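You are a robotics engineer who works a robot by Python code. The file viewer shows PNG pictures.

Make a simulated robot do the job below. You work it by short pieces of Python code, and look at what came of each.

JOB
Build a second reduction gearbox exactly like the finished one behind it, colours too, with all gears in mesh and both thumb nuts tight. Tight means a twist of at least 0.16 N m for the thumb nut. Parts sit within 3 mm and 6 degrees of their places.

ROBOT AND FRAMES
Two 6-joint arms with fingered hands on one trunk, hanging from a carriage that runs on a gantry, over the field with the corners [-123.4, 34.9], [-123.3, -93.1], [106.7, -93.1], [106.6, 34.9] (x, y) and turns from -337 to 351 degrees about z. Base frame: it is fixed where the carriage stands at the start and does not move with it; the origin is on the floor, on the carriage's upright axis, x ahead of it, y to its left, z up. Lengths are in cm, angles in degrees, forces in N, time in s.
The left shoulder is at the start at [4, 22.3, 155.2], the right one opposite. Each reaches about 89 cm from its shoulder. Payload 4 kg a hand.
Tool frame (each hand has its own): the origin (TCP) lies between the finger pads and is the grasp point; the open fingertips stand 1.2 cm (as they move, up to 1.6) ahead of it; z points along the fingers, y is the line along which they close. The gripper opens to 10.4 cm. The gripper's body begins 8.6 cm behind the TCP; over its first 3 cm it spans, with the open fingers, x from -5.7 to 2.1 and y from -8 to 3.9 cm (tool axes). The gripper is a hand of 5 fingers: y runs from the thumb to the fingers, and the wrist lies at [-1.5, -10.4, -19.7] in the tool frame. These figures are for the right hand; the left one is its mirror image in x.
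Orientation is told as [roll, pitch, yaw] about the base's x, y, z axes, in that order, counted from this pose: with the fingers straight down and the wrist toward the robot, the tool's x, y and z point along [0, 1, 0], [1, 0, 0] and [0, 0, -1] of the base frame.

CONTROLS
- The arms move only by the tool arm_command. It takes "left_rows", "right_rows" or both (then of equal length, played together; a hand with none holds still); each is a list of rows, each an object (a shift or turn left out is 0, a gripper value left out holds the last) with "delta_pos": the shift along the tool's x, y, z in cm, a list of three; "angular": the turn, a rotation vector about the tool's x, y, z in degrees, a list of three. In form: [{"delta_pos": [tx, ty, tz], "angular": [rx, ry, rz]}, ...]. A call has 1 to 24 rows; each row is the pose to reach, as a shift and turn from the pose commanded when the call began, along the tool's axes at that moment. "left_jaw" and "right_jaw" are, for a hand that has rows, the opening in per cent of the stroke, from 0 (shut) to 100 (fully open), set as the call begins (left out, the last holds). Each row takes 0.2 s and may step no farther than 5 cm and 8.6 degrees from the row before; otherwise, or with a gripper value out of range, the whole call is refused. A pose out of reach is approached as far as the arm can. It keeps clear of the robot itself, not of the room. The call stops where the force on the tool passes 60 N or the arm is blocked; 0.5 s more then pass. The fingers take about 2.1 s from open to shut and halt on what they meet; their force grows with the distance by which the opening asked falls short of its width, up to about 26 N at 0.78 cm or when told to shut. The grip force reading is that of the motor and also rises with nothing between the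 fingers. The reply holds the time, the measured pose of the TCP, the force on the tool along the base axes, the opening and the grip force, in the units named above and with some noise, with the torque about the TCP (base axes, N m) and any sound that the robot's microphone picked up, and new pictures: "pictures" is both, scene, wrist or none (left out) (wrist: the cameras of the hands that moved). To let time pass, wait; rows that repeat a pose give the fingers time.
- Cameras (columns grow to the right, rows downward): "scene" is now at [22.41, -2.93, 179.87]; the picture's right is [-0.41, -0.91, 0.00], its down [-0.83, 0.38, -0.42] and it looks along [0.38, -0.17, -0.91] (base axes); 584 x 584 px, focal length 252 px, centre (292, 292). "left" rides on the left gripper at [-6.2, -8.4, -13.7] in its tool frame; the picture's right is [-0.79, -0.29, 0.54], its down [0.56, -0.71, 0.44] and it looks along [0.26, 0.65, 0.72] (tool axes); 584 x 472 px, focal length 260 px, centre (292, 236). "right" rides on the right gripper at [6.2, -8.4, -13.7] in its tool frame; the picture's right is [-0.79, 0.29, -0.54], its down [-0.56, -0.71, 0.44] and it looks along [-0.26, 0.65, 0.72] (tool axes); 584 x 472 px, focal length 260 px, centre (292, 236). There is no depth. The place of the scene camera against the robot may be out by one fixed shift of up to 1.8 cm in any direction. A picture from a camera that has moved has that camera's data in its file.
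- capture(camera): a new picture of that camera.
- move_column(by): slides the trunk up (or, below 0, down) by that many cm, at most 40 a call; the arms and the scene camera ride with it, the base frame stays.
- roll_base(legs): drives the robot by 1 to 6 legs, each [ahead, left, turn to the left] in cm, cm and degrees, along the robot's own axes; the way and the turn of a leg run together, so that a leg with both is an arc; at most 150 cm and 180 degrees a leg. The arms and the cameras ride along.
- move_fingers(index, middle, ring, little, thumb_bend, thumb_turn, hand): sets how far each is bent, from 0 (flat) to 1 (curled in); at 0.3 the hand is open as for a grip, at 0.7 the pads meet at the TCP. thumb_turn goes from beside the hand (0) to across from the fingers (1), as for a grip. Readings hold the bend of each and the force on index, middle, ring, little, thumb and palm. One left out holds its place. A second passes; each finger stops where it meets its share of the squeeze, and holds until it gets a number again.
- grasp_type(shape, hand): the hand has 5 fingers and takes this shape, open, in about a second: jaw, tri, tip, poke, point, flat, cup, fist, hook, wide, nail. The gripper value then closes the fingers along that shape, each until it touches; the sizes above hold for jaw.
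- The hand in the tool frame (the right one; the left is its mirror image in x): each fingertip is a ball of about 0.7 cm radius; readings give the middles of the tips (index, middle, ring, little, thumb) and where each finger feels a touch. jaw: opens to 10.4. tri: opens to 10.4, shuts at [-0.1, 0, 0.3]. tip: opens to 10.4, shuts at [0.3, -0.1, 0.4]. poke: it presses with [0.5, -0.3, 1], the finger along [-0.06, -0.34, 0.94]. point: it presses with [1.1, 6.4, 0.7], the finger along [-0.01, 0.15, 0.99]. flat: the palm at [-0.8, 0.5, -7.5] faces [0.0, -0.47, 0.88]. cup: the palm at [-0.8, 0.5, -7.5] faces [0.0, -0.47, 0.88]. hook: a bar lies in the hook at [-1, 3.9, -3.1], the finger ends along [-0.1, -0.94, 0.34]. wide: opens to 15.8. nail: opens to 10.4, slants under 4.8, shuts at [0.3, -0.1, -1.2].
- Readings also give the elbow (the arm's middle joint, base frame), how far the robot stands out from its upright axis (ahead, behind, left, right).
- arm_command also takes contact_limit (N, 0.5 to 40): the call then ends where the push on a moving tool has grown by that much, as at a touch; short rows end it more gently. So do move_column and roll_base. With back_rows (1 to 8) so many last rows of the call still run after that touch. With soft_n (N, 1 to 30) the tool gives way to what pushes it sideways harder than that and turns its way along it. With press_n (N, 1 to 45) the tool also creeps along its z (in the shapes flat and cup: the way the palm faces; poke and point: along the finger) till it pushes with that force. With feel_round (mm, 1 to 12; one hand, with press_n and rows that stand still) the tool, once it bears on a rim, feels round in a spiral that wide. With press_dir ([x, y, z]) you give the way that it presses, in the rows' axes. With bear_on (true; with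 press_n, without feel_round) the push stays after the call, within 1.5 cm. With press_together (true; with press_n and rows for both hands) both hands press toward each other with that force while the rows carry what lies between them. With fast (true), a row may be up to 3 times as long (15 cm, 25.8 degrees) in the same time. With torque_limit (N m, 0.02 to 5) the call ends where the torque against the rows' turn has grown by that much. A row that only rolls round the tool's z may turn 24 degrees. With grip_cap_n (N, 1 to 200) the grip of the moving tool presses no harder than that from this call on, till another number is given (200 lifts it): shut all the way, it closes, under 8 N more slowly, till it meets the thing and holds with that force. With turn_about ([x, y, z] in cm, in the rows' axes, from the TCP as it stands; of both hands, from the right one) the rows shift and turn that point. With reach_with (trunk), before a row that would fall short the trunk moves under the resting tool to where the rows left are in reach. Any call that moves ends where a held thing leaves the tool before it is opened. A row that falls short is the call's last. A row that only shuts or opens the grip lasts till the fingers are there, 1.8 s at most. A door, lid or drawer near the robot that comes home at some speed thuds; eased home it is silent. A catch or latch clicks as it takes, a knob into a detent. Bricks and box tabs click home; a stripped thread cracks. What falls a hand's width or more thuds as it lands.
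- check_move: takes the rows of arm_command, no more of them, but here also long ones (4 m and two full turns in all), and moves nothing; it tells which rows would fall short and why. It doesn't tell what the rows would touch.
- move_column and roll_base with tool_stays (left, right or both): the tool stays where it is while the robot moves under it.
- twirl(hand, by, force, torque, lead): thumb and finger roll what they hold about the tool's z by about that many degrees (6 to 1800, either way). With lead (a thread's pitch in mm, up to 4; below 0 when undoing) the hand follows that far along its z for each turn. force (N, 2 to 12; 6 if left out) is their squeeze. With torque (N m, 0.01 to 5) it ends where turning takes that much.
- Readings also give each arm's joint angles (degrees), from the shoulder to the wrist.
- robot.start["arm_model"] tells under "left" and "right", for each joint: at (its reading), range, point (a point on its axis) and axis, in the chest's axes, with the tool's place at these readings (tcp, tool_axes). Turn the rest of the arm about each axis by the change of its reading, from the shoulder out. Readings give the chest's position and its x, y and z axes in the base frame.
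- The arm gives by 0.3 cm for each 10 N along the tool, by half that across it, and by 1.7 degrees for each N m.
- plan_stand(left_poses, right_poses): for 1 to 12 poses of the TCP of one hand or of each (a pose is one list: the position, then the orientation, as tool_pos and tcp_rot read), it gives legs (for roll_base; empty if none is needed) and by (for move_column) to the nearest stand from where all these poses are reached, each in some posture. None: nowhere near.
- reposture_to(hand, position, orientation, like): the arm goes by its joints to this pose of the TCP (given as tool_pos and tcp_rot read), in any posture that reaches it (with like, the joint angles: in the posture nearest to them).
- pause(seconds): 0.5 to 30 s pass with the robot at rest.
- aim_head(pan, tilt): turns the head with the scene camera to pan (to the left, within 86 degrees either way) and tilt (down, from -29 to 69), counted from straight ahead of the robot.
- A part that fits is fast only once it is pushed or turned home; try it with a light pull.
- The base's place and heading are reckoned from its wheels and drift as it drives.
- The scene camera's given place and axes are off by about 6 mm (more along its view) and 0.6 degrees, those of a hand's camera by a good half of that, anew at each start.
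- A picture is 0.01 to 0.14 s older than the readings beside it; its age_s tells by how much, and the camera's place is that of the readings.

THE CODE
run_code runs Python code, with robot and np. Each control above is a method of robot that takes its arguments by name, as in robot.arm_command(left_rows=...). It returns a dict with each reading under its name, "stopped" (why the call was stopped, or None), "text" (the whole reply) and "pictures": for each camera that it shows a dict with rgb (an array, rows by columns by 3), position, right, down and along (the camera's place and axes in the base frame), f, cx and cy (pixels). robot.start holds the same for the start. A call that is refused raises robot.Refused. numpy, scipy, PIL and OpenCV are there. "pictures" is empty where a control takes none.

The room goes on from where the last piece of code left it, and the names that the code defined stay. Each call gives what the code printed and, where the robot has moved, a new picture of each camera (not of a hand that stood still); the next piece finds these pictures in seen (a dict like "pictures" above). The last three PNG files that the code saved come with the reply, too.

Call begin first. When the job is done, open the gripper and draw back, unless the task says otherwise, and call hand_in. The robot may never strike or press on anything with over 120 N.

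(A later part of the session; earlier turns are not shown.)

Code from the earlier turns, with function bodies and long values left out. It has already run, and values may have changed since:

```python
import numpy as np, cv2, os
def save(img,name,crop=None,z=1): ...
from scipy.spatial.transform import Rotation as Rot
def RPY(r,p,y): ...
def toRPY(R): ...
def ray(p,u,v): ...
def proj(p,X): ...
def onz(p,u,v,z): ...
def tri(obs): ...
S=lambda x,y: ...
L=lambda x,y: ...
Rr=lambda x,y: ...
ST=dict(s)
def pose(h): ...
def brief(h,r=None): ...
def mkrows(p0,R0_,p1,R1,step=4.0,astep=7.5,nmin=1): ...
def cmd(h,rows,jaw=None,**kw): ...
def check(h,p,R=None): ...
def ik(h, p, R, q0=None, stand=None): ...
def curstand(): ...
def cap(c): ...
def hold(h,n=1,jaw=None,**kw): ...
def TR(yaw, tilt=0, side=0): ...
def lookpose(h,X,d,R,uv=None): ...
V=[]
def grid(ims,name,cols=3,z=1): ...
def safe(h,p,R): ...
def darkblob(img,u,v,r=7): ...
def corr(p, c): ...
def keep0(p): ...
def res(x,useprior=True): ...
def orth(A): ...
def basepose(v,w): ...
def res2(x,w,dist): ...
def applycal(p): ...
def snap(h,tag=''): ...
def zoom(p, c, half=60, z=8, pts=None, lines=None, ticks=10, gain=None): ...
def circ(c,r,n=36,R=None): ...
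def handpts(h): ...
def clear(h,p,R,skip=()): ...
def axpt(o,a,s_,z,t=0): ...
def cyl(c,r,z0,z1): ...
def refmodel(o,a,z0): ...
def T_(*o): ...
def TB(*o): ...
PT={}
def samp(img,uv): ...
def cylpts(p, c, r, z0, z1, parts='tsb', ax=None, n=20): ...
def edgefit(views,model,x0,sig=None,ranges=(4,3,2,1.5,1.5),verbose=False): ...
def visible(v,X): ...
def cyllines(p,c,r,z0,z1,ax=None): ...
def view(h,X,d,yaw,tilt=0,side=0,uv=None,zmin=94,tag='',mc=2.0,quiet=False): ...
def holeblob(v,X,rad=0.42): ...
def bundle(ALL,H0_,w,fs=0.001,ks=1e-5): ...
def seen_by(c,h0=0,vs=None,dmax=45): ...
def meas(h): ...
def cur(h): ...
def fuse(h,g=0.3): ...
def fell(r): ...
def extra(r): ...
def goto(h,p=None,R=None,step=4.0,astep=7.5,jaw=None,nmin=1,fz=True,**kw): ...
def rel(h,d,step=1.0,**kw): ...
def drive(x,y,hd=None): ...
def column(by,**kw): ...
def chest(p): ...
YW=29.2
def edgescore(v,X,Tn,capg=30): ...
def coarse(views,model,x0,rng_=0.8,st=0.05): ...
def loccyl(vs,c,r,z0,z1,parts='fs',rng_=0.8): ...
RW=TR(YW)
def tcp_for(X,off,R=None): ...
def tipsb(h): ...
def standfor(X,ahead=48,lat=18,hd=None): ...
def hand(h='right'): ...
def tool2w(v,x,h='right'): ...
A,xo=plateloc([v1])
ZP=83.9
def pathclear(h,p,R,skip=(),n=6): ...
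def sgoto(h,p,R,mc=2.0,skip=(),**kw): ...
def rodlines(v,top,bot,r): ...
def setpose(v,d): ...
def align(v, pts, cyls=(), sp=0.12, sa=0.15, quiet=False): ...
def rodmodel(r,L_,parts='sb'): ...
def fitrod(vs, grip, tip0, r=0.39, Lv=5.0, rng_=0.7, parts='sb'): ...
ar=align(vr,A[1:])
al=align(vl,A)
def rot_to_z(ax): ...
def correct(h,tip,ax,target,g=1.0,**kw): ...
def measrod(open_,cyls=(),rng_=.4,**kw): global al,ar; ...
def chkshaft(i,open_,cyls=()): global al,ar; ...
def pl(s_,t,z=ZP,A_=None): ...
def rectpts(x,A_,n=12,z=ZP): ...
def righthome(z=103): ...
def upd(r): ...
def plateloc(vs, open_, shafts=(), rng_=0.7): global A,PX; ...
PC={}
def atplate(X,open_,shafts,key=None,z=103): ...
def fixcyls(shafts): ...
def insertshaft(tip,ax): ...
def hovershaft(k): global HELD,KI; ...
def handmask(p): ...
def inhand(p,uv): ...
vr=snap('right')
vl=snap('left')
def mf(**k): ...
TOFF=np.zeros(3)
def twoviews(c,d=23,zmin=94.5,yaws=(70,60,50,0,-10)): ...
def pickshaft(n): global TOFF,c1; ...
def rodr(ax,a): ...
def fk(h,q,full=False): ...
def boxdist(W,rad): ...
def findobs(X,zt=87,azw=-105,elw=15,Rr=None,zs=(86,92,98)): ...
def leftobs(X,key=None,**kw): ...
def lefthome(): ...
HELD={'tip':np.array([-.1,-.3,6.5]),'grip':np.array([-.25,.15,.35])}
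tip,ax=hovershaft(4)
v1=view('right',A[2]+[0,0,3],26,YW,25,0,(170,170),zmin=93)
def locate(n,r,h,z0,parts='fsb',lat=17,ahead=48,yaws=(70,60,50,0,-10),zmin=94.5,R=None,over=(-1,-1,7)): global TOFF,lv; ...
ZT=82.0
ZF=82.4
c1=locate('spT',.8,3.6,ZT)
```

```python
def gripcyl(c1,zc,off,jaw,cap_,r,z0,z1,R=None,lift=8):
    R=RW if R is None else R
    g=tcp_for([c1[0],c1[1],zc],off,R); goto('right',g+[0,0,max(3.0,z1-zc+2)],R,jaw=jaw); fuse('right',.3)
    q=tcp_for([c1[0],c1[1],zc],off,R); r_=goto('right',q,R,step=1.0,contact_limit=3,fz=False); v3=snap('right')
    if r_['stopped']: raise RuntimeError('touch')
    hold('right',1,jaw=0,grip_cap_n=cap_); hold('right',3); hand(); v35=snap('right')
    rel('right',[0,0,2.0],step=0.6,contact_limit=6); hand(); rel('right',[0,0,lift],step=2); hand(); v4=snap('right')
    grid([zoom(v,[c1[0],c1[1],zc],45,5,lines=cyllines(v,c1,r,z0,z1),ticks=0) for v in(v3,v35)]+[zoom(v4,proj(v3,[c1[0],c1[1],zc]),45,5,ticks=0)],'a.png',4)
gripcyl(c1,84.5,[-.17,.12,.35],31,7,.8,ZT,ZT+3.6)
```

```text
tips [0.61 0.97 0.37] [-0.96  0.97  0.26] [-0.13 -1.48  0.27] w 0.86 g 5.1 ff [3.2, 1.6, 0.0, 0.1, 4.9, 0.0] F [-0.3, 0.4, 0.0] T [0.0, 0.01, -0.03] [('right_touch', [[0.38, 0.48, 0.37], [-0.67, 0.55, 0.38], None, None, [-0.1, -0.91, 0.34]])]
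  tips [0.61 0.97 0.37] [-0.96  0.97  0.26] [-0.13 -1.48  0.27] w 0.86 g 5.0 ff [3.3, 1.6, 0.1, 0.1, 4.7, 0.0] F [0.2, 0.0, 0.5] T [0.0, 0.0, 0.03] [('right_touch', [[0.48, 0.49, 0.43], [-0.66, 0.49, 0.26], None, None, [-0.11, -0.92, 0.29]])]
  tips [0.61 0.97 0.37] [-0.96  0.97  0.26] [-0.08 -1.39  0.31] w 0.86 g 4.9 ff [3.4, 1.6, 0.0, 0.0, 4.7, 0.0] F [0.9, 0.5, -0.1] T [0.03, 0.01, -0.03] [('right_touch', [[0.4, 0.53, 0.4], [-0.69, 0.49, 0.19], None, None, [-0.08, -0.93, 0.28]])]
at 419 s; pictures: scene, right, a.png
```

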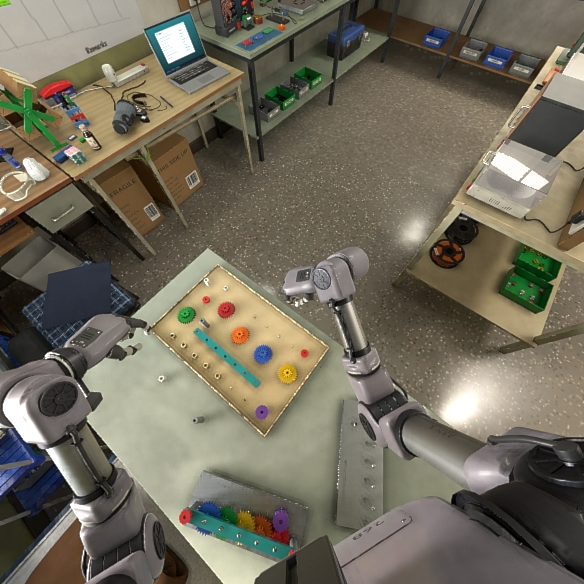

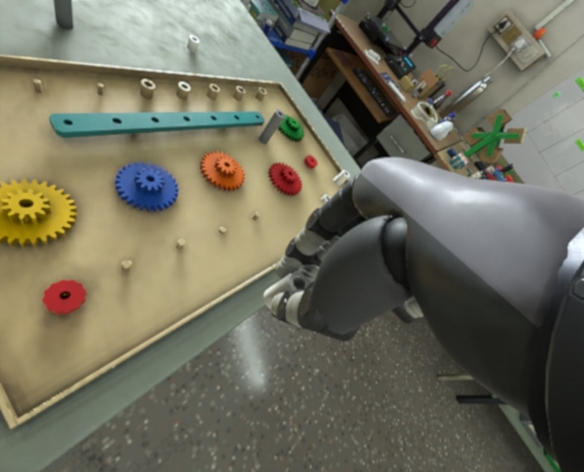

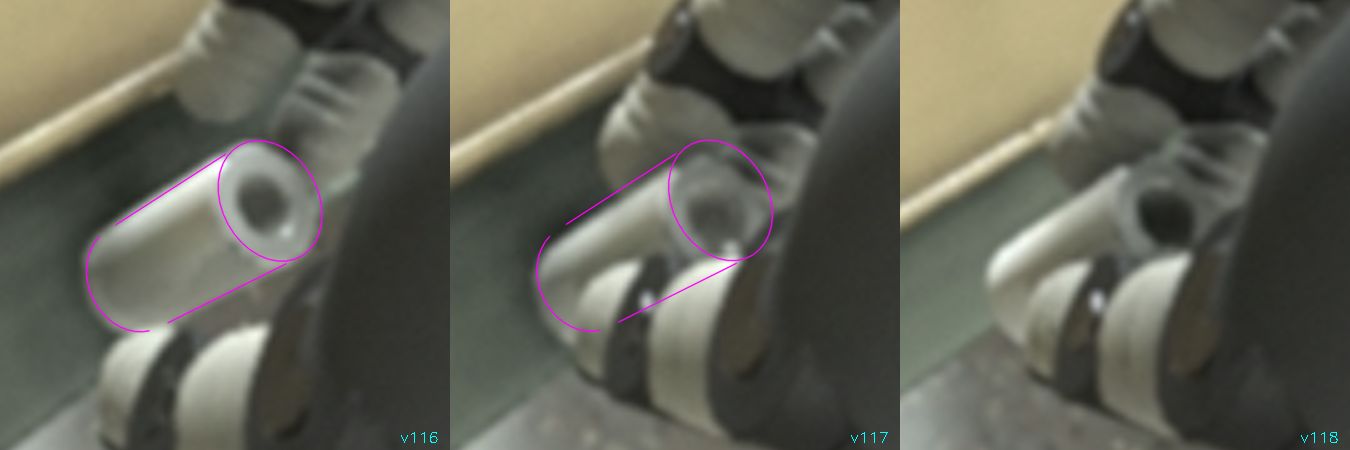

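```python
ZS=90.45
def seg_mask(M,p,a,b,r):
    for t in np.linspace(0,1,8):
        X=a+(b-a)*t; d=(X-p['position'])@p['along']
        if d<2: continue
        P_=cv2.convexHull(np.vstack([proj(p,circ(X,r,12,Q)) for Q in(np.eye(3),np.array([p['right'],p['down'],p['along']]).T,rodr([1,0,0],np.pi/2),rodr([0,1,0],np.pi/2))]).round().astype(np.int32)); cv2.fillConvexPoly(M,P_,1)
def maskother(vl,vr):
    # mask the right hand's fingers in the left picture
    M=handmask(vl).copy(); T=vr['tips']['right']; W=lambda x:tool2w(vr,x)
    for i,d1,d2 in((0,(.1,1.5,-1.2),(.2,3,-3.5)),(1,(0,1.5,-1.2),(0,3,-3.5)),(4,(0,-1.5,-1.6),(0,-2.6,-4))):
        seg_mask(M,vl,W(T[i]),W(T[i]+d1),.82); seg_mask(M,vl,W(T[i]+d1),W(T[i]+d2),.95)
    vl['mask']=M
def tubemodel(r,L_,rh=.42,side=(0,1)):
    def m(v,x):
        ax=np.array([x[3],x[4],1.]); ax/=np.linalg.norm(ax); b=np.array(x[:3]); top=b+ax*L_
        X,Tn=cylpts(v,top,r,top[2]-L_,top[2],'sb',ax,n=28)
        if v['cam']=='right' and rh:
            X2,T2=cylpts(v,top,rh,top[2],top[2],'t',ax,n=20); X=np.vstack([X,X2]);Tn=np.vstack([Tn,T2])
        return X,Tn
    return m
def unmaskhole(v,top,r=.6):
    M=handmask(v).copy(); cv2.fillConvexPoly(M,proj(v,circ(top,r,16)).round().astype(np.int32),0); v['mask']=M
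def shafttop(vs,c,r=.39,zt=ZS,z0=88.0):
    x,info=edgefit(vs,lambda v,x:cylpts(v,x[:2],r,z0,zt-.15,'s',n=24),c[:2],[.15,.15],ranges=(2,1.5,1.2)); print('  target',x-c[:2],info); return np.array([x[0],x[1],zt])
def meastube(tgt,r,L_,cyls,rng_=.3,rt=.39,rh=.42,showtop=True):
    global ar,al
    upd(robot.pause(seconds=0.5)); vr=snap('right'); vl=snap('left'); maskother(vl,vr)
    ar=align(vr,[],cyls); al=align(vl,[],cyls)
    b0=tool2w(ar,HELD['bot']); a0=ar['Rt']@HELD['ax']; unmaskhole(ar,b0+a0*L_)
    m=tubemodel(r,L_,rh); x0=np.r_[b0,a0[:2]/a0[2]]
    x0,sc=coarse([ar,al],m,x0,rng_,.05)
    x,info=edgefit([ar,al],m,x0,[.2,.2,.2,.08,.08],ranges=(2.5,2,1.5,1.2,1.2))
    ax=np.array([x[3],x[4],1.]); ax/=np.linalg.norm(ax); b=x[:3]; HELD['bot']=(b-ar['pt'])@ar['Rt']; HELD['ax']=ax@ar['Rt']
    t=shafttop([ar,al],tgt,rt,tgt[2],tgt[2]-2.4)
    print('  tube in tool',HELD['bot'],'tilt',np.degrees(x[3:5]),info,'vs target',b-t)
    grid([zoom(v,(b+t)/2+[0,0,L_/3],45,6,lines=rodlines(v,b+ax*L_,b,r)+[circ(b+ax*L_,rh or .42,R=rot_to_z(ax).T)]+cyllines(v,t,rt,t[2]-2.5,t[2])) for v in(ar,al)],'a.png',2)
    return b,ax,t
def top(k): return np.array([A[k][0],A[k][1],ZS])
atplate(A[4],[],range(5),'S4'); hand()
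HELD={'bot':np.array([-.12,-.15,2.85]),'ax':np.array([0,0,-1.])}
goto('right',tcp_for(top(4)+[0,0,4],HELD['bot']),RW); goto('right',tcp_for(top(4)+[0,0,1.3],HELD['bot']),RW,step=2,contact_limit=4)
b,ax,t=meastube(top(4),.8,3.6,fixcyls(range(5)))
```

```text
drive None [  3.02  29.21 -27.52 137.97] []
  plate [ 0.08 -0.02 -0.01] 0.83 [(119, 87, 0.23)]
  obs az -108 el 31 d 25 [55.05 -3.91 93.87]
  tips [0.58 0.84 0.36] [-0.94  0.98  0.42] [-0.12 -1.51  0.27] w 0.83 g 4.9 ff [3.6, 1.8, 0.1, 0.1, 4.7, 0.0] F [0.0, -0.2, 0.0] T [-0.01, -0.03, 0.02] [('right_touch', [[0.43, 0.49, 0.42], [-0.73, 0.4, 0.34], None, None, [-0.1, -0.83, 0.29]])]
  align right [ 0.03  0.08 -0.   -0.01  0.05  0.16] holes [] edges [20, 20, 20, 19, 18, 16, 20]
  align left [-0.   -0.   -0.    0.01 -0.01  0.  ] holes [] edges [15, 19, 19, 20, 20, 20, 12]
  target [-0.01 -0.02] [(120, 23, 0.22), (121, 24, 0.16)]
  tube in tool [-0.2  -0.1   2.91] tilt [-1.7  -0.04] [(120, 30, 0.4), (121, 17, 0.23)] vs target [ 0.16 -0.04  1.35]
at 432 s; pictures: scene, right, left, a.png
```

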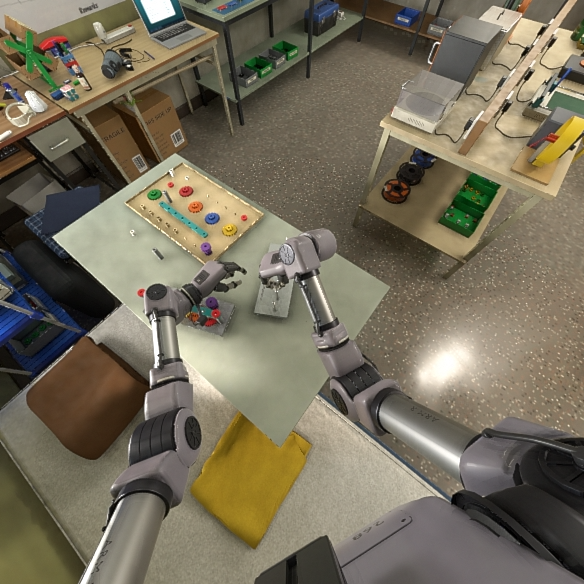

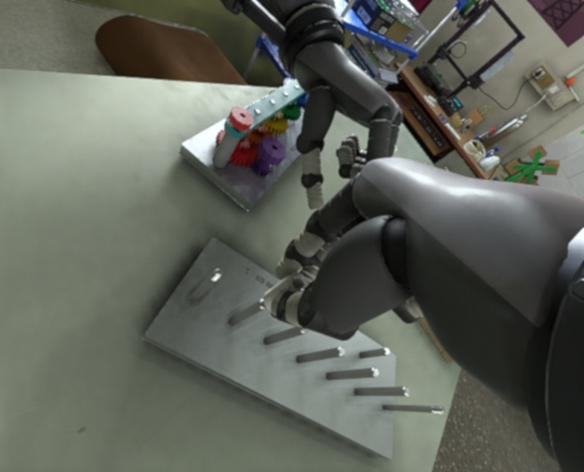

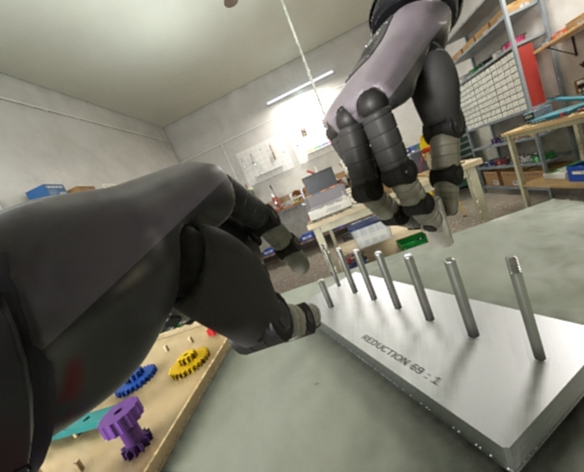

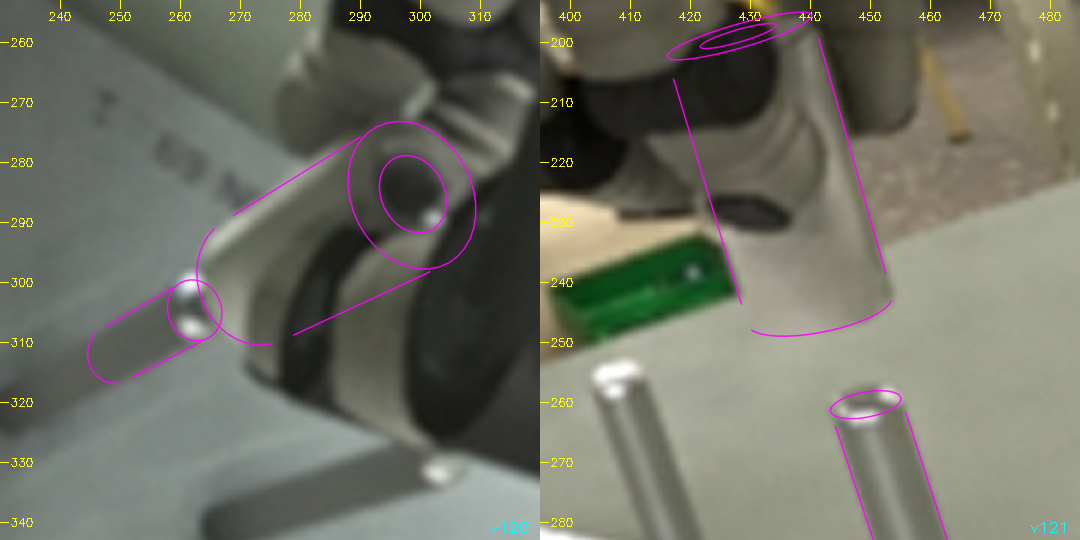

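```python
def alignover(b,ax,t,tgt,r,L_,cyls,h=1.0,tol=.1,**kw):
    for it in range(4):
        correct('right',b,ax,t+[0,0,h],0.9 if it==0 else .6)
        b,ax,t=meastube(tgt,r,L_,cyls,rng_=.1,**kw)
        if np.hypot(*(b-t)[:2])<tol and np.degrees(np.arccos(ax[2]))<1.8: return b,ax,t
    raise RuntimeError('not aligned')
def slide(b,t,zend,lim=3,over=.25):
    # lower the held tube from above the pin; returns the height of its bottom
    z0=cur('right')[0][2]; d=t-b
    rel('right',[d[0],d[1],d[2]+.3],step=.5)
    r=rel('right',[0,0,-1.2],step=.15,contact_limit=lim); zb=b[2]+cur('right')[0][2]-z0
    if not r['stopped']:
        r=rel('right',[0,0,zend-over-zb],step=.3,contact_limit=lim); zb=b[2]+cur('right')[0][2]-z0
    hand(); print('bottom at',round(zb,2),'wanted',zend); return zb
def look2(X,half=45,z=6,name='a.png',lines=None):
    global vr,vl
    vr=snap('right'); vl=snap('left'); grid([zoom(v,X,half,z,lines=lines(v) if lines else None) for v in(vr,vl)],name,2)
b,ax,t=alignover(b,ax,t,top(4),.8,3.6,fixcyls(range(5)))
zb=slide(b,t,ZP); look2(A[4]+[0,0,3],name='b.png')
```

```text
align right [ 0.05 -0.    0.   -0.02  0.07  0.08] holes [] edges [20, 20, 19, 18, 16, 14, 20]
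  align left [-0.    0.01 -0.   -0.   -0.02 -0.  ] holes [] edges [15, 19, 18, 20, 20, 20, 12]
  target [-0.01 -0.03] [(122, 23, 0.28), (123, 24, 0.17)]
  tube in tool [-0.2  -0.11  2.89] tilt [-0.73  0.52] [(122, 30, 0.45), (123, 22, 0.35)] vs target [ 0.03 -0.06  1.01]
   ["stopped in row 20 (right hand): the force on the tool changed by as much as was asked; the commanded pose now lies on the row's line, as far along as the tool got"]
STOPPED stopped in row 20 (right hand): the force on the tool changed by as much as was asked; the commanded pose now lies on the row's line, as far along as the tool got
  tips [0.56 1.   0.47] [-0.96  0.98  0.38] [-0.04 -1.44  0.27] w 0.74 g 6.6 ff [4.4, 2.0, 0.1, 0.0, 5.6, 0.1] F [0.5, -0.5, 0.4] T [0.02, 0.02, -0.01] [('right_touch', [[0.41, 0.49, 0.42], [-0.67, 0.52, 0.44], None, None, [-0.1, -0.81, 0.29]])]
bottom at 83.94 wanted 83.9
at 441 s; pictures: scene, right, a.png, b.png
```

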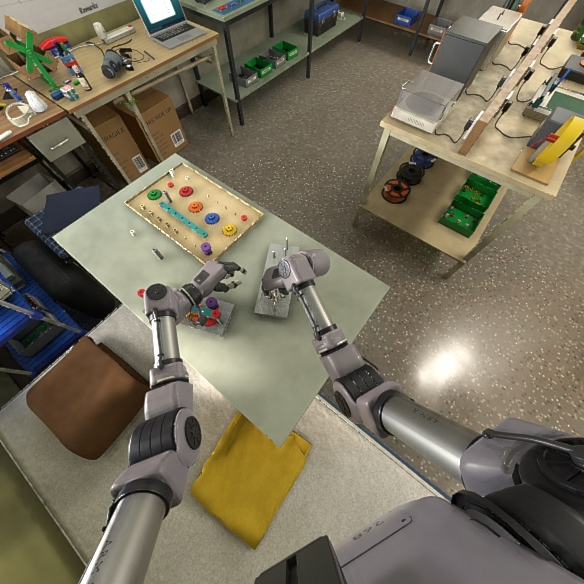

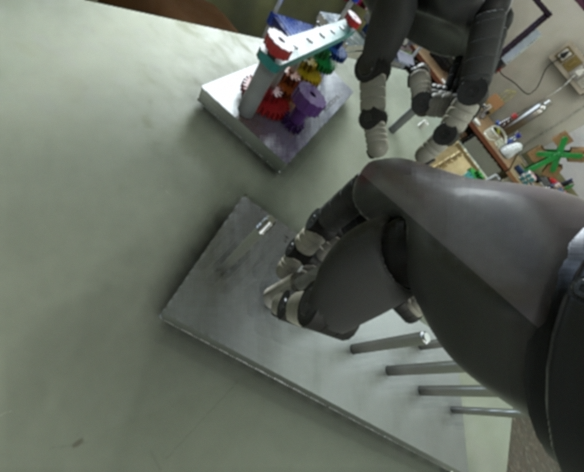

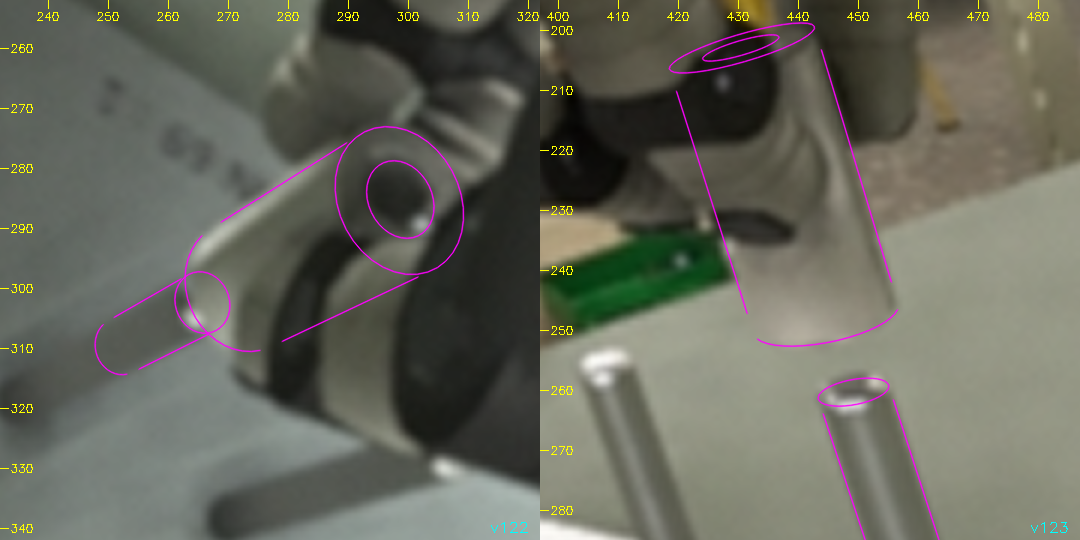

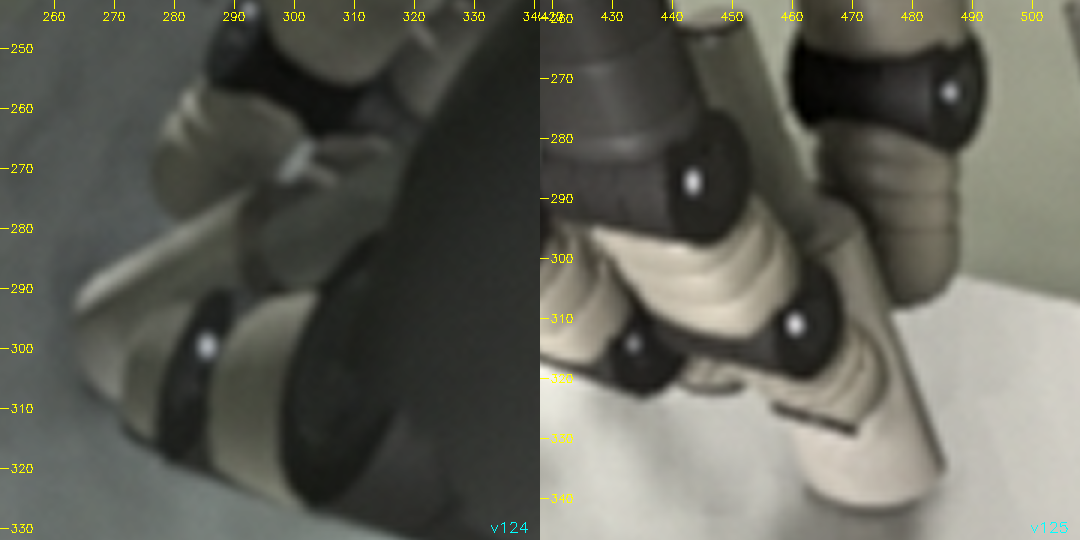

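```python
def release(jaw,up=7):
    hold('right',1,jaw=jaw); hand(); r=rel('right',[0,0,up],step=1.0,contact_limit=3)
    if r['stopped']: raise RuntimeError('caught')
release(31)
print(T_((20,184,377),(21,-10,330))[0]*0, 'far right',T_((19,316,179),(20,376,136),(18,364,399)),'far left',T_((19,119,25),(17,250,140),(18,293,186)))
def traypts(x):
    cs=np.array([[x[0],x[1],x[8]],[x[2],x[3],x[8]],[x[4],x[5],x[8]],[x[6],x[7],x[8]]]); return np.vstack([cs,cs[:1]])
c_fr=T_((19,316,179),(20,376,136),(18,364,399))[0]
grid([zoom(V[k],c_fr-[2,-3,0],(70,55),5,lines=cyllines(V[k],PT['spB'],.8,ZF,ZF+2.7)+cyllines(V[k],PT['spS'],.8,ZF,ZF+.9),pts=[c_fr]) for k in(19,31)],'b.png',2)
```

```text
tips [0.8  2.29 0.43] [-0.99  2.3   0.31] [-0.07 -2.47  0.37] w 3.02 g 0.1 ff [0.1, 0.0, 0.1, 0.1, 0.0, 0.1] F [-0.5, 0.0, 0.4] T [0.01, 0.02, -0.01] []
[ 0. -0.  0.] far right (array([120.87, -33.93,  84.1 ]), [[0.6, 0.7], [-2.7, -1.0], [3.0, 3.0]]) far left (array([118.4 ,  -5.76,  86.18]), [[-1.0, -0.3], [0.6, -1.7], [-0.8, 1.7]])
at 446 s; pictures: scene, right, b.png
```

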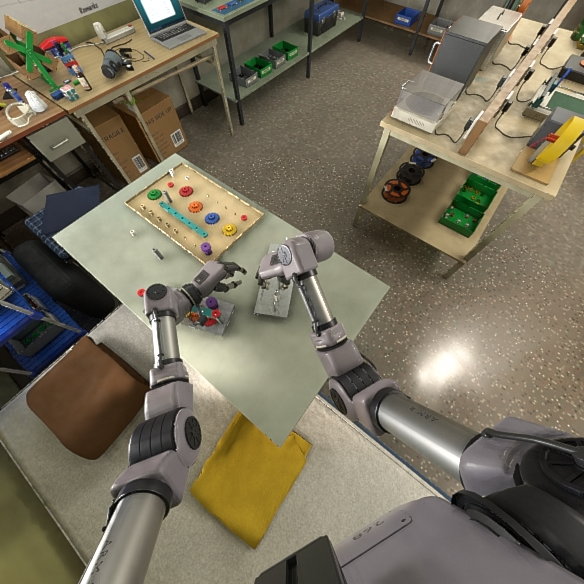

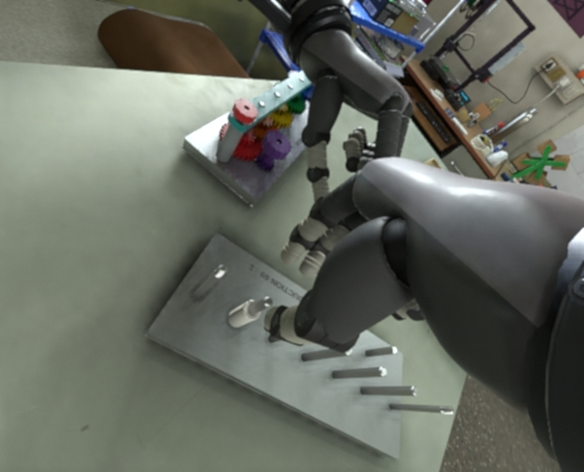

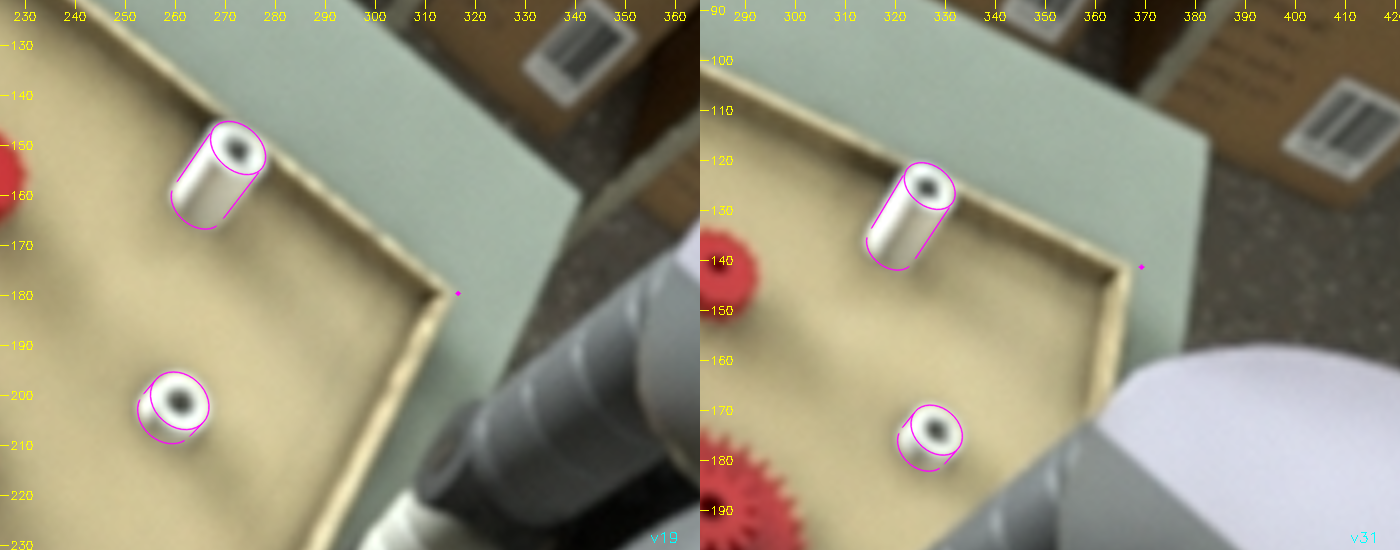

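```python
print(T_((19,313.5,179),(31,365.5,141.5)))
def rimm(v,x):
    cs=np.array([[x[0],x[2]],[x[1],x[2]],[x[1],x[3]],[x[0],x[3]]]); cs=(cs-[97,-18])@rodr([0,0,1],np.radians(x[5]))[:2,:2].T+[97,-18]; cs=np.c_[cs,np.full(4,x[4])]
    return np.vstack([cs,cs[:1]])
for k,uv in((20,(184,377)),(21,(58,30)),(19,(119,25)),(19,(313.5,179)),(31,(365.5,141.5))):
    print(k,[onz(V[k],*uv,z) for z in(83.2,83.5,83.8)])
c1=locate('spB',.8,2.7,ZF)
```

```text
(array([121.32, -33.66,  83.38]), [[0.0, -0.0], [-0.0, 0.0]])
20 [array([ 72.9 , -33.93,  83.2 ]), array([ 72.91, -33.87,  83.5 ]), array([ 72.91, -33.81,  83.8 ])]
21 [array([72.95, -3.25, 83.2 ]), array([73.07, -3.59, 83.5 ]), array([73.19, -3.93, 83.8 ])]
19 [array([121.46,  -3.4 ,  83.2 ]), array([121.15,  -3.65,  83.5 ]), array([120.85,  -3.89,  83.8 ])]
19 [array([121.5 , -33.71,  83.2 ]), array([121.19, -33.63,  83.5 ]), array([120.89, -33.54,  83.8 ])]
31 [array([121.53, -33.75,  83.2 ]), array([121.19, -33.6 ,  83.5 ]), array([120.84, -33.44,  83.8 ])]
drive None [ 85.06  10.75 -27.77 137.92] []
loc [119.2  -26.45] shift [0.16 0.02] score 1.4 [(126, 44, 0.42), (127, 48, 0.32)]
at 459 s; pictures: scene, right, left, a.png
```

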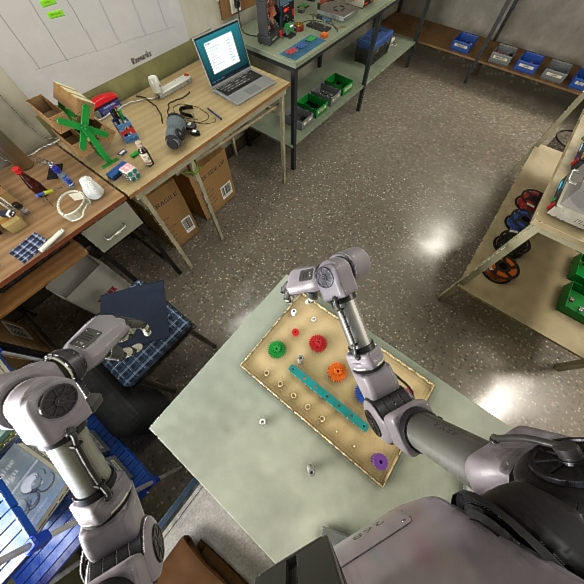

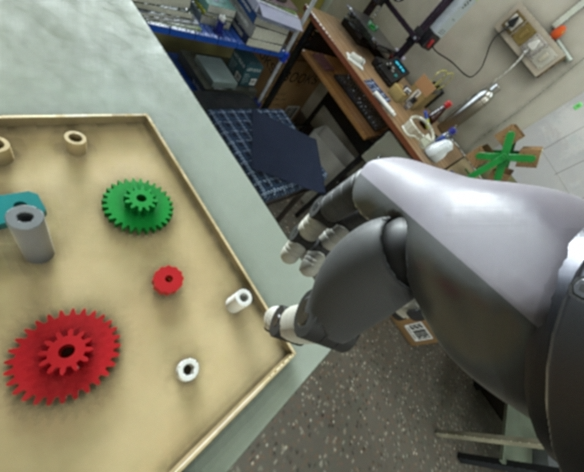

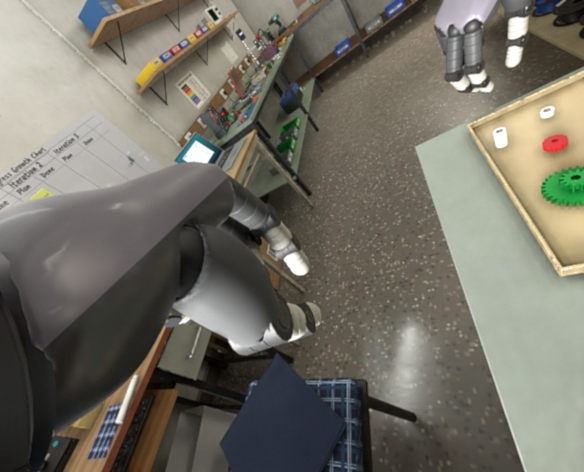

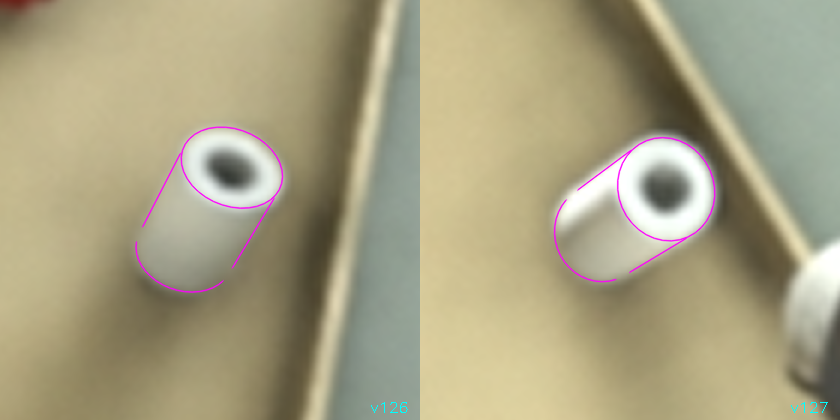

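```python
gripcyl(c1,84.45,[-.15,-.08,.35],29,7,.8,ZF,ZF+2.7); os.replace('a.png','b.png')
def need_grip(f=3):
    ff=ST['right_finger forces']
    if ff[4]<f or max(ff[:2])<f/3: raise RuntimeError('no grip')
need_grip()
def hovertube(k,L_,zb,key):
    global HELD
    atplate(A[k],[],range(5),key); hand()
    HELD={'bot':np.array([-.17,-.12,zb]),'ax':np.array([0,0,-1.])}
    goto('right',tcp_for(top(k)+[0,0,4],HELD['bot']),RW); goto('right',tcp_for(top(k)+[0,0,1.3],HELD['bot']),RW,step=2,contact_limit=4)
    return meastube(top(k),.8,L_,fixcyls2())
def fixcyls2(): return [(A[i],.39,SZ[i],90.2) for i in range(5)]+[(PC['studB'],.29,84.5,90.),(PC['studA'],.29,84.5,90.)]
SZ=[84.5,84.5,84.5,84.5,88.]
shafts_hi=True
b,ax,t=hovertube(3,2.7,84.45+.35-ZF,'S3')
```

```text
tips [0.61 0.89 0.5 ] [-1.    1.    0.42] [ 0.04 -1.46  0.33] w 0.5 g 6.8 ff [4.6, 2.7, 0.0, 0.1, 6.9, 0.0] F [-0.4, -0.1, 0.8] T [0.01, -0.03, -0.05] [('right_touch', [[0.28, 0.59, 0.45], [-0.74, 0.54, 0.33], None, None, [-0.01, -0.88, 0.24]])]
  tips [0.6  0.85 0.53] [-1.01  0.95  0.4 ] [ 0.04 -1.46  0.33] w 0.48 g 6.7 ff [5.2, 3.2, 0.0, 0.1, 7.7, 0.1] F [0.3, -0.4, -0.2] T [-0.01, 0.03, 0.02] [('right_touch', [[0.34, 0.55, 0.46], [-0.69, 0.48, 0.39], None, None, [-0.01, -0.89, 0.28]])]
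  tips [0.6  0.85 0.53] [-1.01  0.95  0.4 ] [ 0.04 -1.46  0.33] w 0.48 g 6.7 ff [5.2, 3.3, 0.0, 0.0, 7.7, 0.0] F [-0.5, 0.3, -0.2] T [0.0, 0.01, 0.02] [('right_touch', [[0.33, 0.51, 0.57], [-0.62, 0.44, 0.33], None, None, [-0.02, -0.88, 0.36]])]
drive None [  5.78  25.65 -27.86 138.02] []
  plate [0.18 0.02 0.11] 0.74 [(131, 84, 0.42)]
  obs az -105 el 28 d 25 [58.32 -4.93 92.76]
  tips [0.58 0.79 0.51] [-1.01  1.    0.39] [-0.03 -1.41  0.27] w 0.54 g 7.3 ff [5.2, 4.4, 0.0, 0.1, 7.9, 0.1] F [-0.4, 0.5, 0.3] T [0.02, 0.01, 0.01] [('right_touch', [[0.2, 0.51, 0.4], [-0.68, 0.56, 0.43], None, None, [-0.03, -0.77, 0.29]])]
  align right [ 0.12 -0.03  0.    0.    0.07  0.02] holes [] edges [20, 19, 19, 16, 15, 11, 20]
  align left [ 0.06  0.09 -0.   -0.12 -0.15 -0.03] holes [] edges [14, 18, 19, 20, 20, 0, 12]
  target [0.01 0.01] [(132, 23, 0.28), (133, 24, 0.19)]
  tube in tool [-0.52 -0.22  2.31] tilt [-1.03  5.12] [(132, 27, 0.38), (133, 22, 0.25)] vs target [ 0.3  -0.43  1.35]
at 481 s; pictures: scene, right, left, b.png, a.png
```

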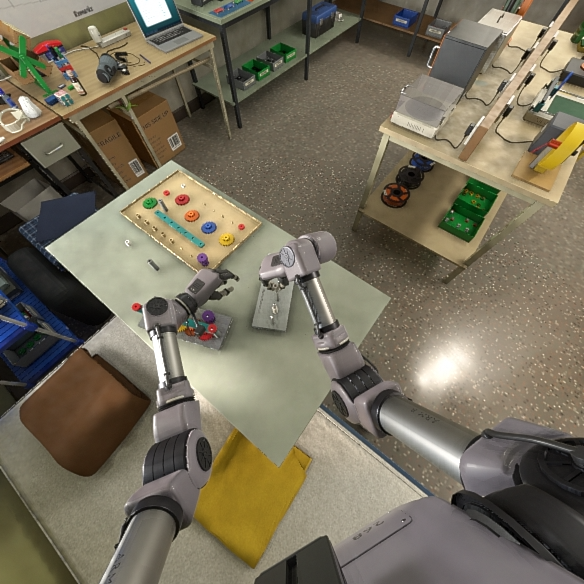

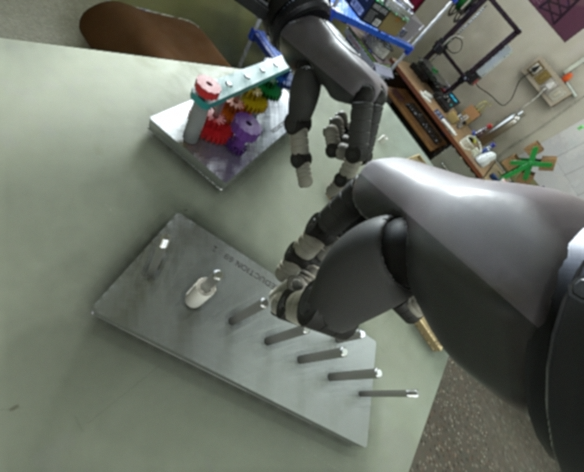

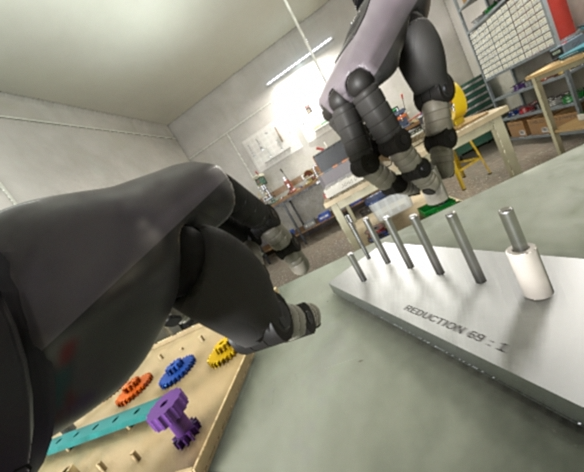

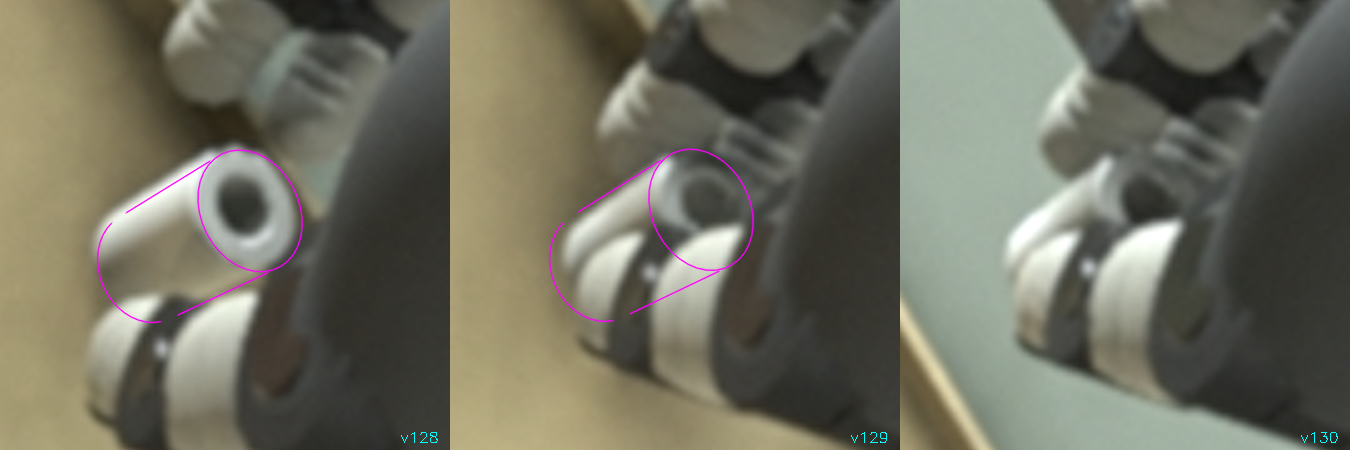

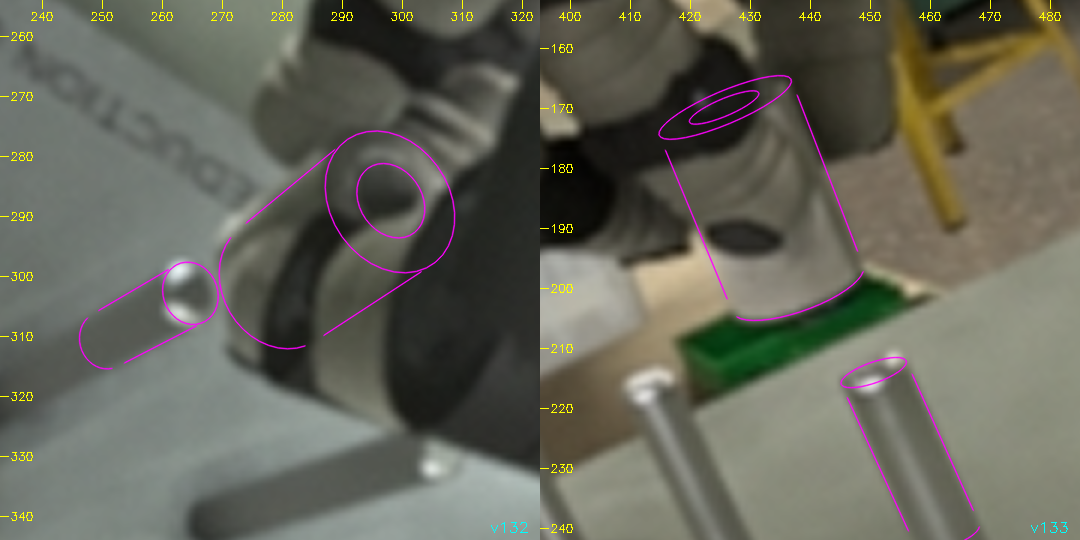

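```python
def intool(v,vr):
    # camera v expressed in the right tool frame, flipped so that 'up' is +z (x, -y, -z)
    Fm=np.diag([1,-1,-1.]); Q=Fm@vr['Rt'].T; q=dict(v); q['position']=Q@(v['position']-vr['pt'])
    for k in('right','down','along'): q[k]=Q@v[k]
    handmask(v); q['mask']=v['mask']; return q
FL=np.array([1,-1,-1.])
def inhandviews(yaws,cyls,dz=1.5):
    p,R=cur('right'); out=[]; c=p+R@HELD['bot']+[0,0,dz]
    for y in yaws:
        Rn=Rot.from_euler('z',y,degrees=True).as_matrix()@R; pn=c-Rn@HELD['bot']
        if not safe('right',pn,Rn)[0]: print('skip',y); continue
        goto('right',pn,Rn); upd(robot.pause(seconds=.5)); vr=snap('right'); vl=snap('left'); maskother(vl,vr)
        a=align(vr,[],cyls,quiet=True); l=align(vl,[],cyls,quiet=True); out.append(intool(l,a))
    goto('right',p+[0,0,dz],R); goto('right',p,R,fz=False)
    return out,intool(a,a)
def fitinhand(ls,rv,r,L_,rh=.42,name='b.png'):
    b0=HELD['bot']*FL; a0=HELD['ax']*FL; unmaskhole(rv,b0+a0*L_); m=tubemodel(r,L_,rh); x0=np.r_[b0,a0[:2]/a0[2]]
    def m2(v,x):
        X,Tn=m(v,x)
        return (X[-20:],Tn[-20:]) if v['cam']=='right' else (X,Tn)
    x0,sc=coarse(ls+[rv],m2,x0,.3,.05)
    x,info=edgefit(ls+[rv],m2,x0,[.2,.2,.2,.1,.1],ranges=(2.5,2,1.5,1.2,1.2)); ax=np.array([x[3],x[4],1.]); ax/=np.linalg.norm(ax)
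    HELD['bot']=x[:3]*FL; HELD['ax']=ax*FL; print('  in hand',HELD,info)
    grid([zoom(v,x[:3]+ax*L_/2,32,6,lines=rodlines(v,x[:3]+ax*L_,x[:3],r)+[circ(x[:3]+ax*L_,rh or .42,R=rot_to_z(ax).T)],ticks=0) for v in ls+[rv]],name,4)
ls,rv=inhandviews((-40,0,35),fixcyls2())
fitinhand(ls,rv,.8,2.7)
```

```text
skip -40
  in hand {'bot': array([-0.58, -0.25,  2.31]), 'ax': array([ 0.11,  0.05, -0.99])} [(135, 20, 0.51), (137, 16, 0.43), (136, 19, 0.32)]
at 486 s; pictures: scene, b.png
```

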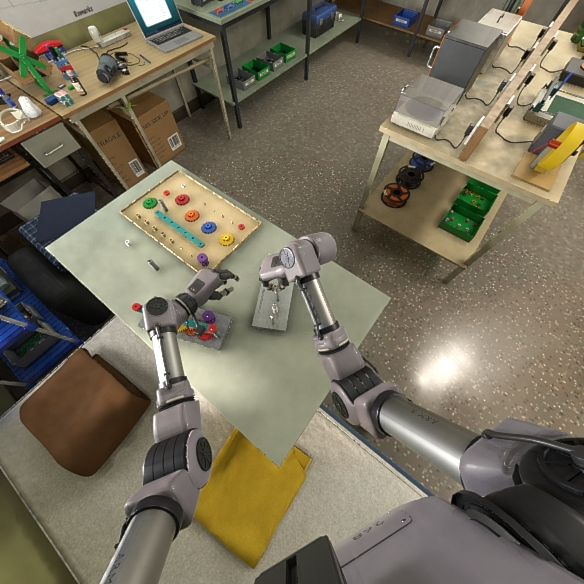

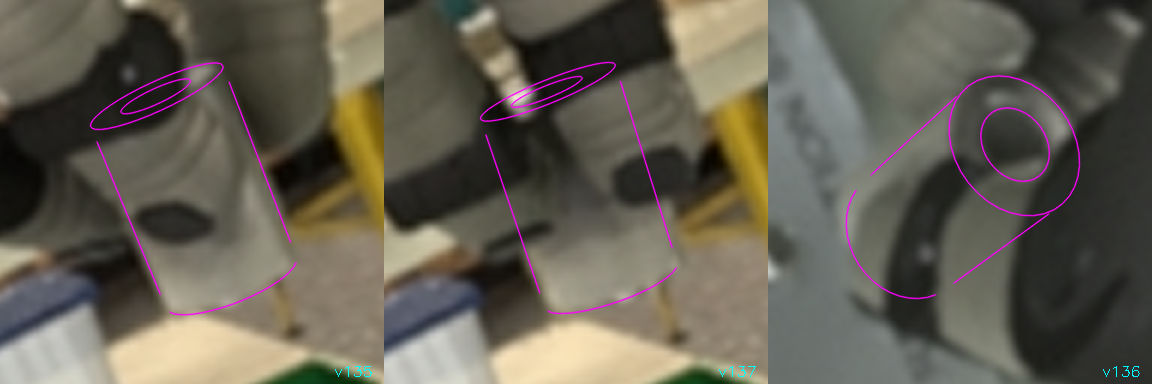

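```python
HELD={'bot':np.array([-.45,-.16,2.31]),'ax':np.array([.085,.02,-1.])}; HELD['ax']/=np.linalg.norm(HELD['ax'])
def showheld(tgt,r,L_,cyls,rt=.39,name='a.png',rh=.42):
    global ar,al
    upd(robot.pause(seconds=0.5)); vr=snap('right'); vl=snap('left'); maskother(vl,vr); ar=align(vr,[],cyls,quiet=True); al=align(vl,[],cyls,quiet=True)
    b=tool2w(ar,HELD['bot']); ax=ar['Rt']@HELD['ax']; t=shafttop([ar,al],tgt,rt,tgt[2],tgt[2]-2.4); print('  vs target',b-t,'tilt',np.degrees(ax[:2]))
    grid([zoom(v,(b+t)/2+[0,0,L_/3],40,7,lines=rodlines(v,b+ax*L_,b,r)+[circ(b+ax*L_,rh,R=rot_to_z(ax).T)]+cyllines(v,t,rt,t[2]-2.5,t[2])) for v in(ar,al)],name,2)
    return b,ax,t
b,ax,t=showheld(top(3),.8,2.7,fixcyls2())
correct('right',b,ax,t+[0,0,1.0]); b,ax,t=showheld(top(3),.8,2.7,fixcyls2())
```

```text
target [0.01 0.  ] [(138, 23, 0.23), (139, 24, 0.19)]
  vs target [ 0.27 -0.28  1.28] tilt [-1.5   5.02]
  target [0.01 0.01] [(140, 19, 0.32), (141, 24, 0.22)]
  vs target [ 0.07 -0.    1.08] tilt [-0.14 -0.17]
at 488 s; pictures: scene, right, a.png
```

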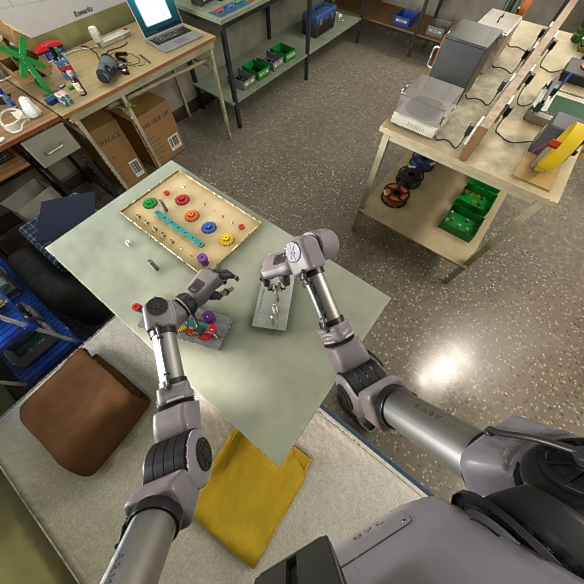

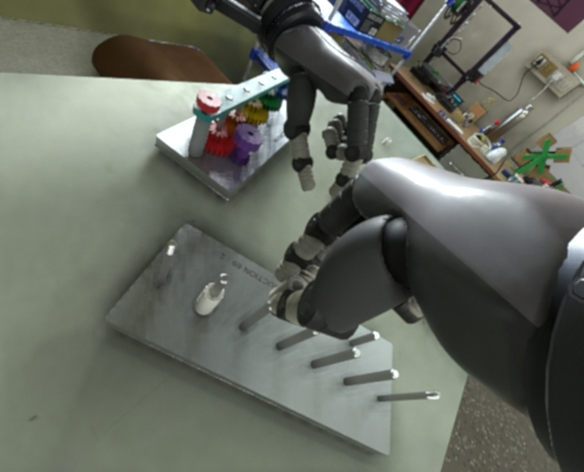

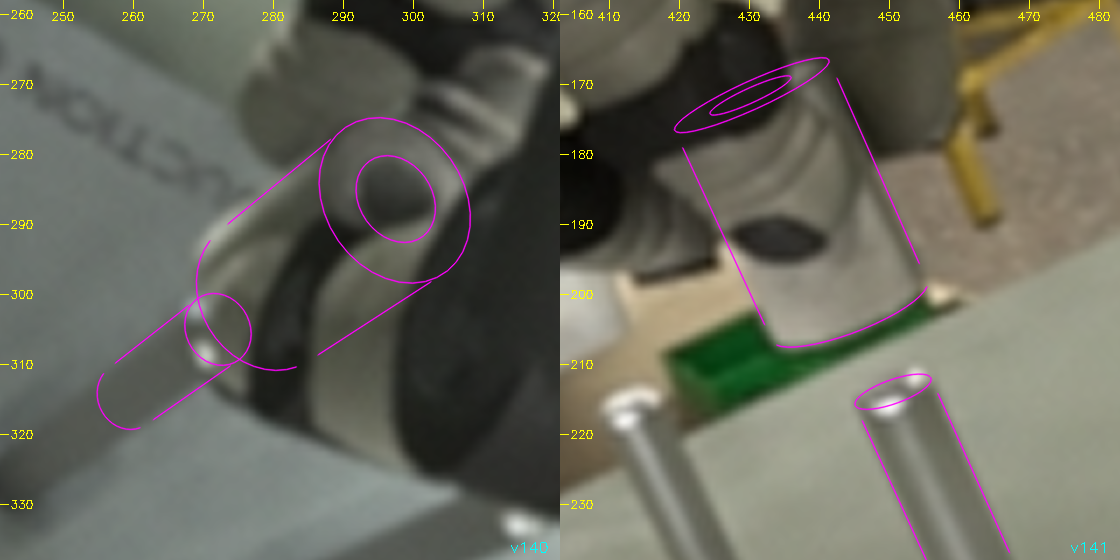

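```python
b=b+ar['Rt']@np.array([.06,.04,0])
zb=slide(b,t,ZP); look2(A[3]+[0,0,3] if zb<86 else top(3),name='b.png')
```

```text
["stopped in row 20 (right hand): the force on the tool changed by as much as was asked; the commanded pose now lies on the row's line, as far along as the tool got"]
STOPPED stopped in row 20 (right hand): the force on the tool changed by as much as was asked; the commanded pose now lies on the row's line, as far along as the tool got
  tips [0.6  0.66 0.49] [-1.01  1.    0.39] [-0.03 -1.41  0.27] w 0.51 g 7.5 ff [5.4, 4.9, 0.6, 0.9, 8.0, 0.0] F [-0.5, 0.4, 1.5] T [-0.04, 0.01, 0.02] [('right_touch', [[0.22, 0.53, 0.36], [-0.67, 0.62, 0.44], [-3.27, -0.16, -4.31], [-4.06, -0.19, -4.45], [-0.12, -0.92, 0.33]])]
bottom at 83.98 wanted 83.9
at 495 s; pictures: scene, right, b.png
```

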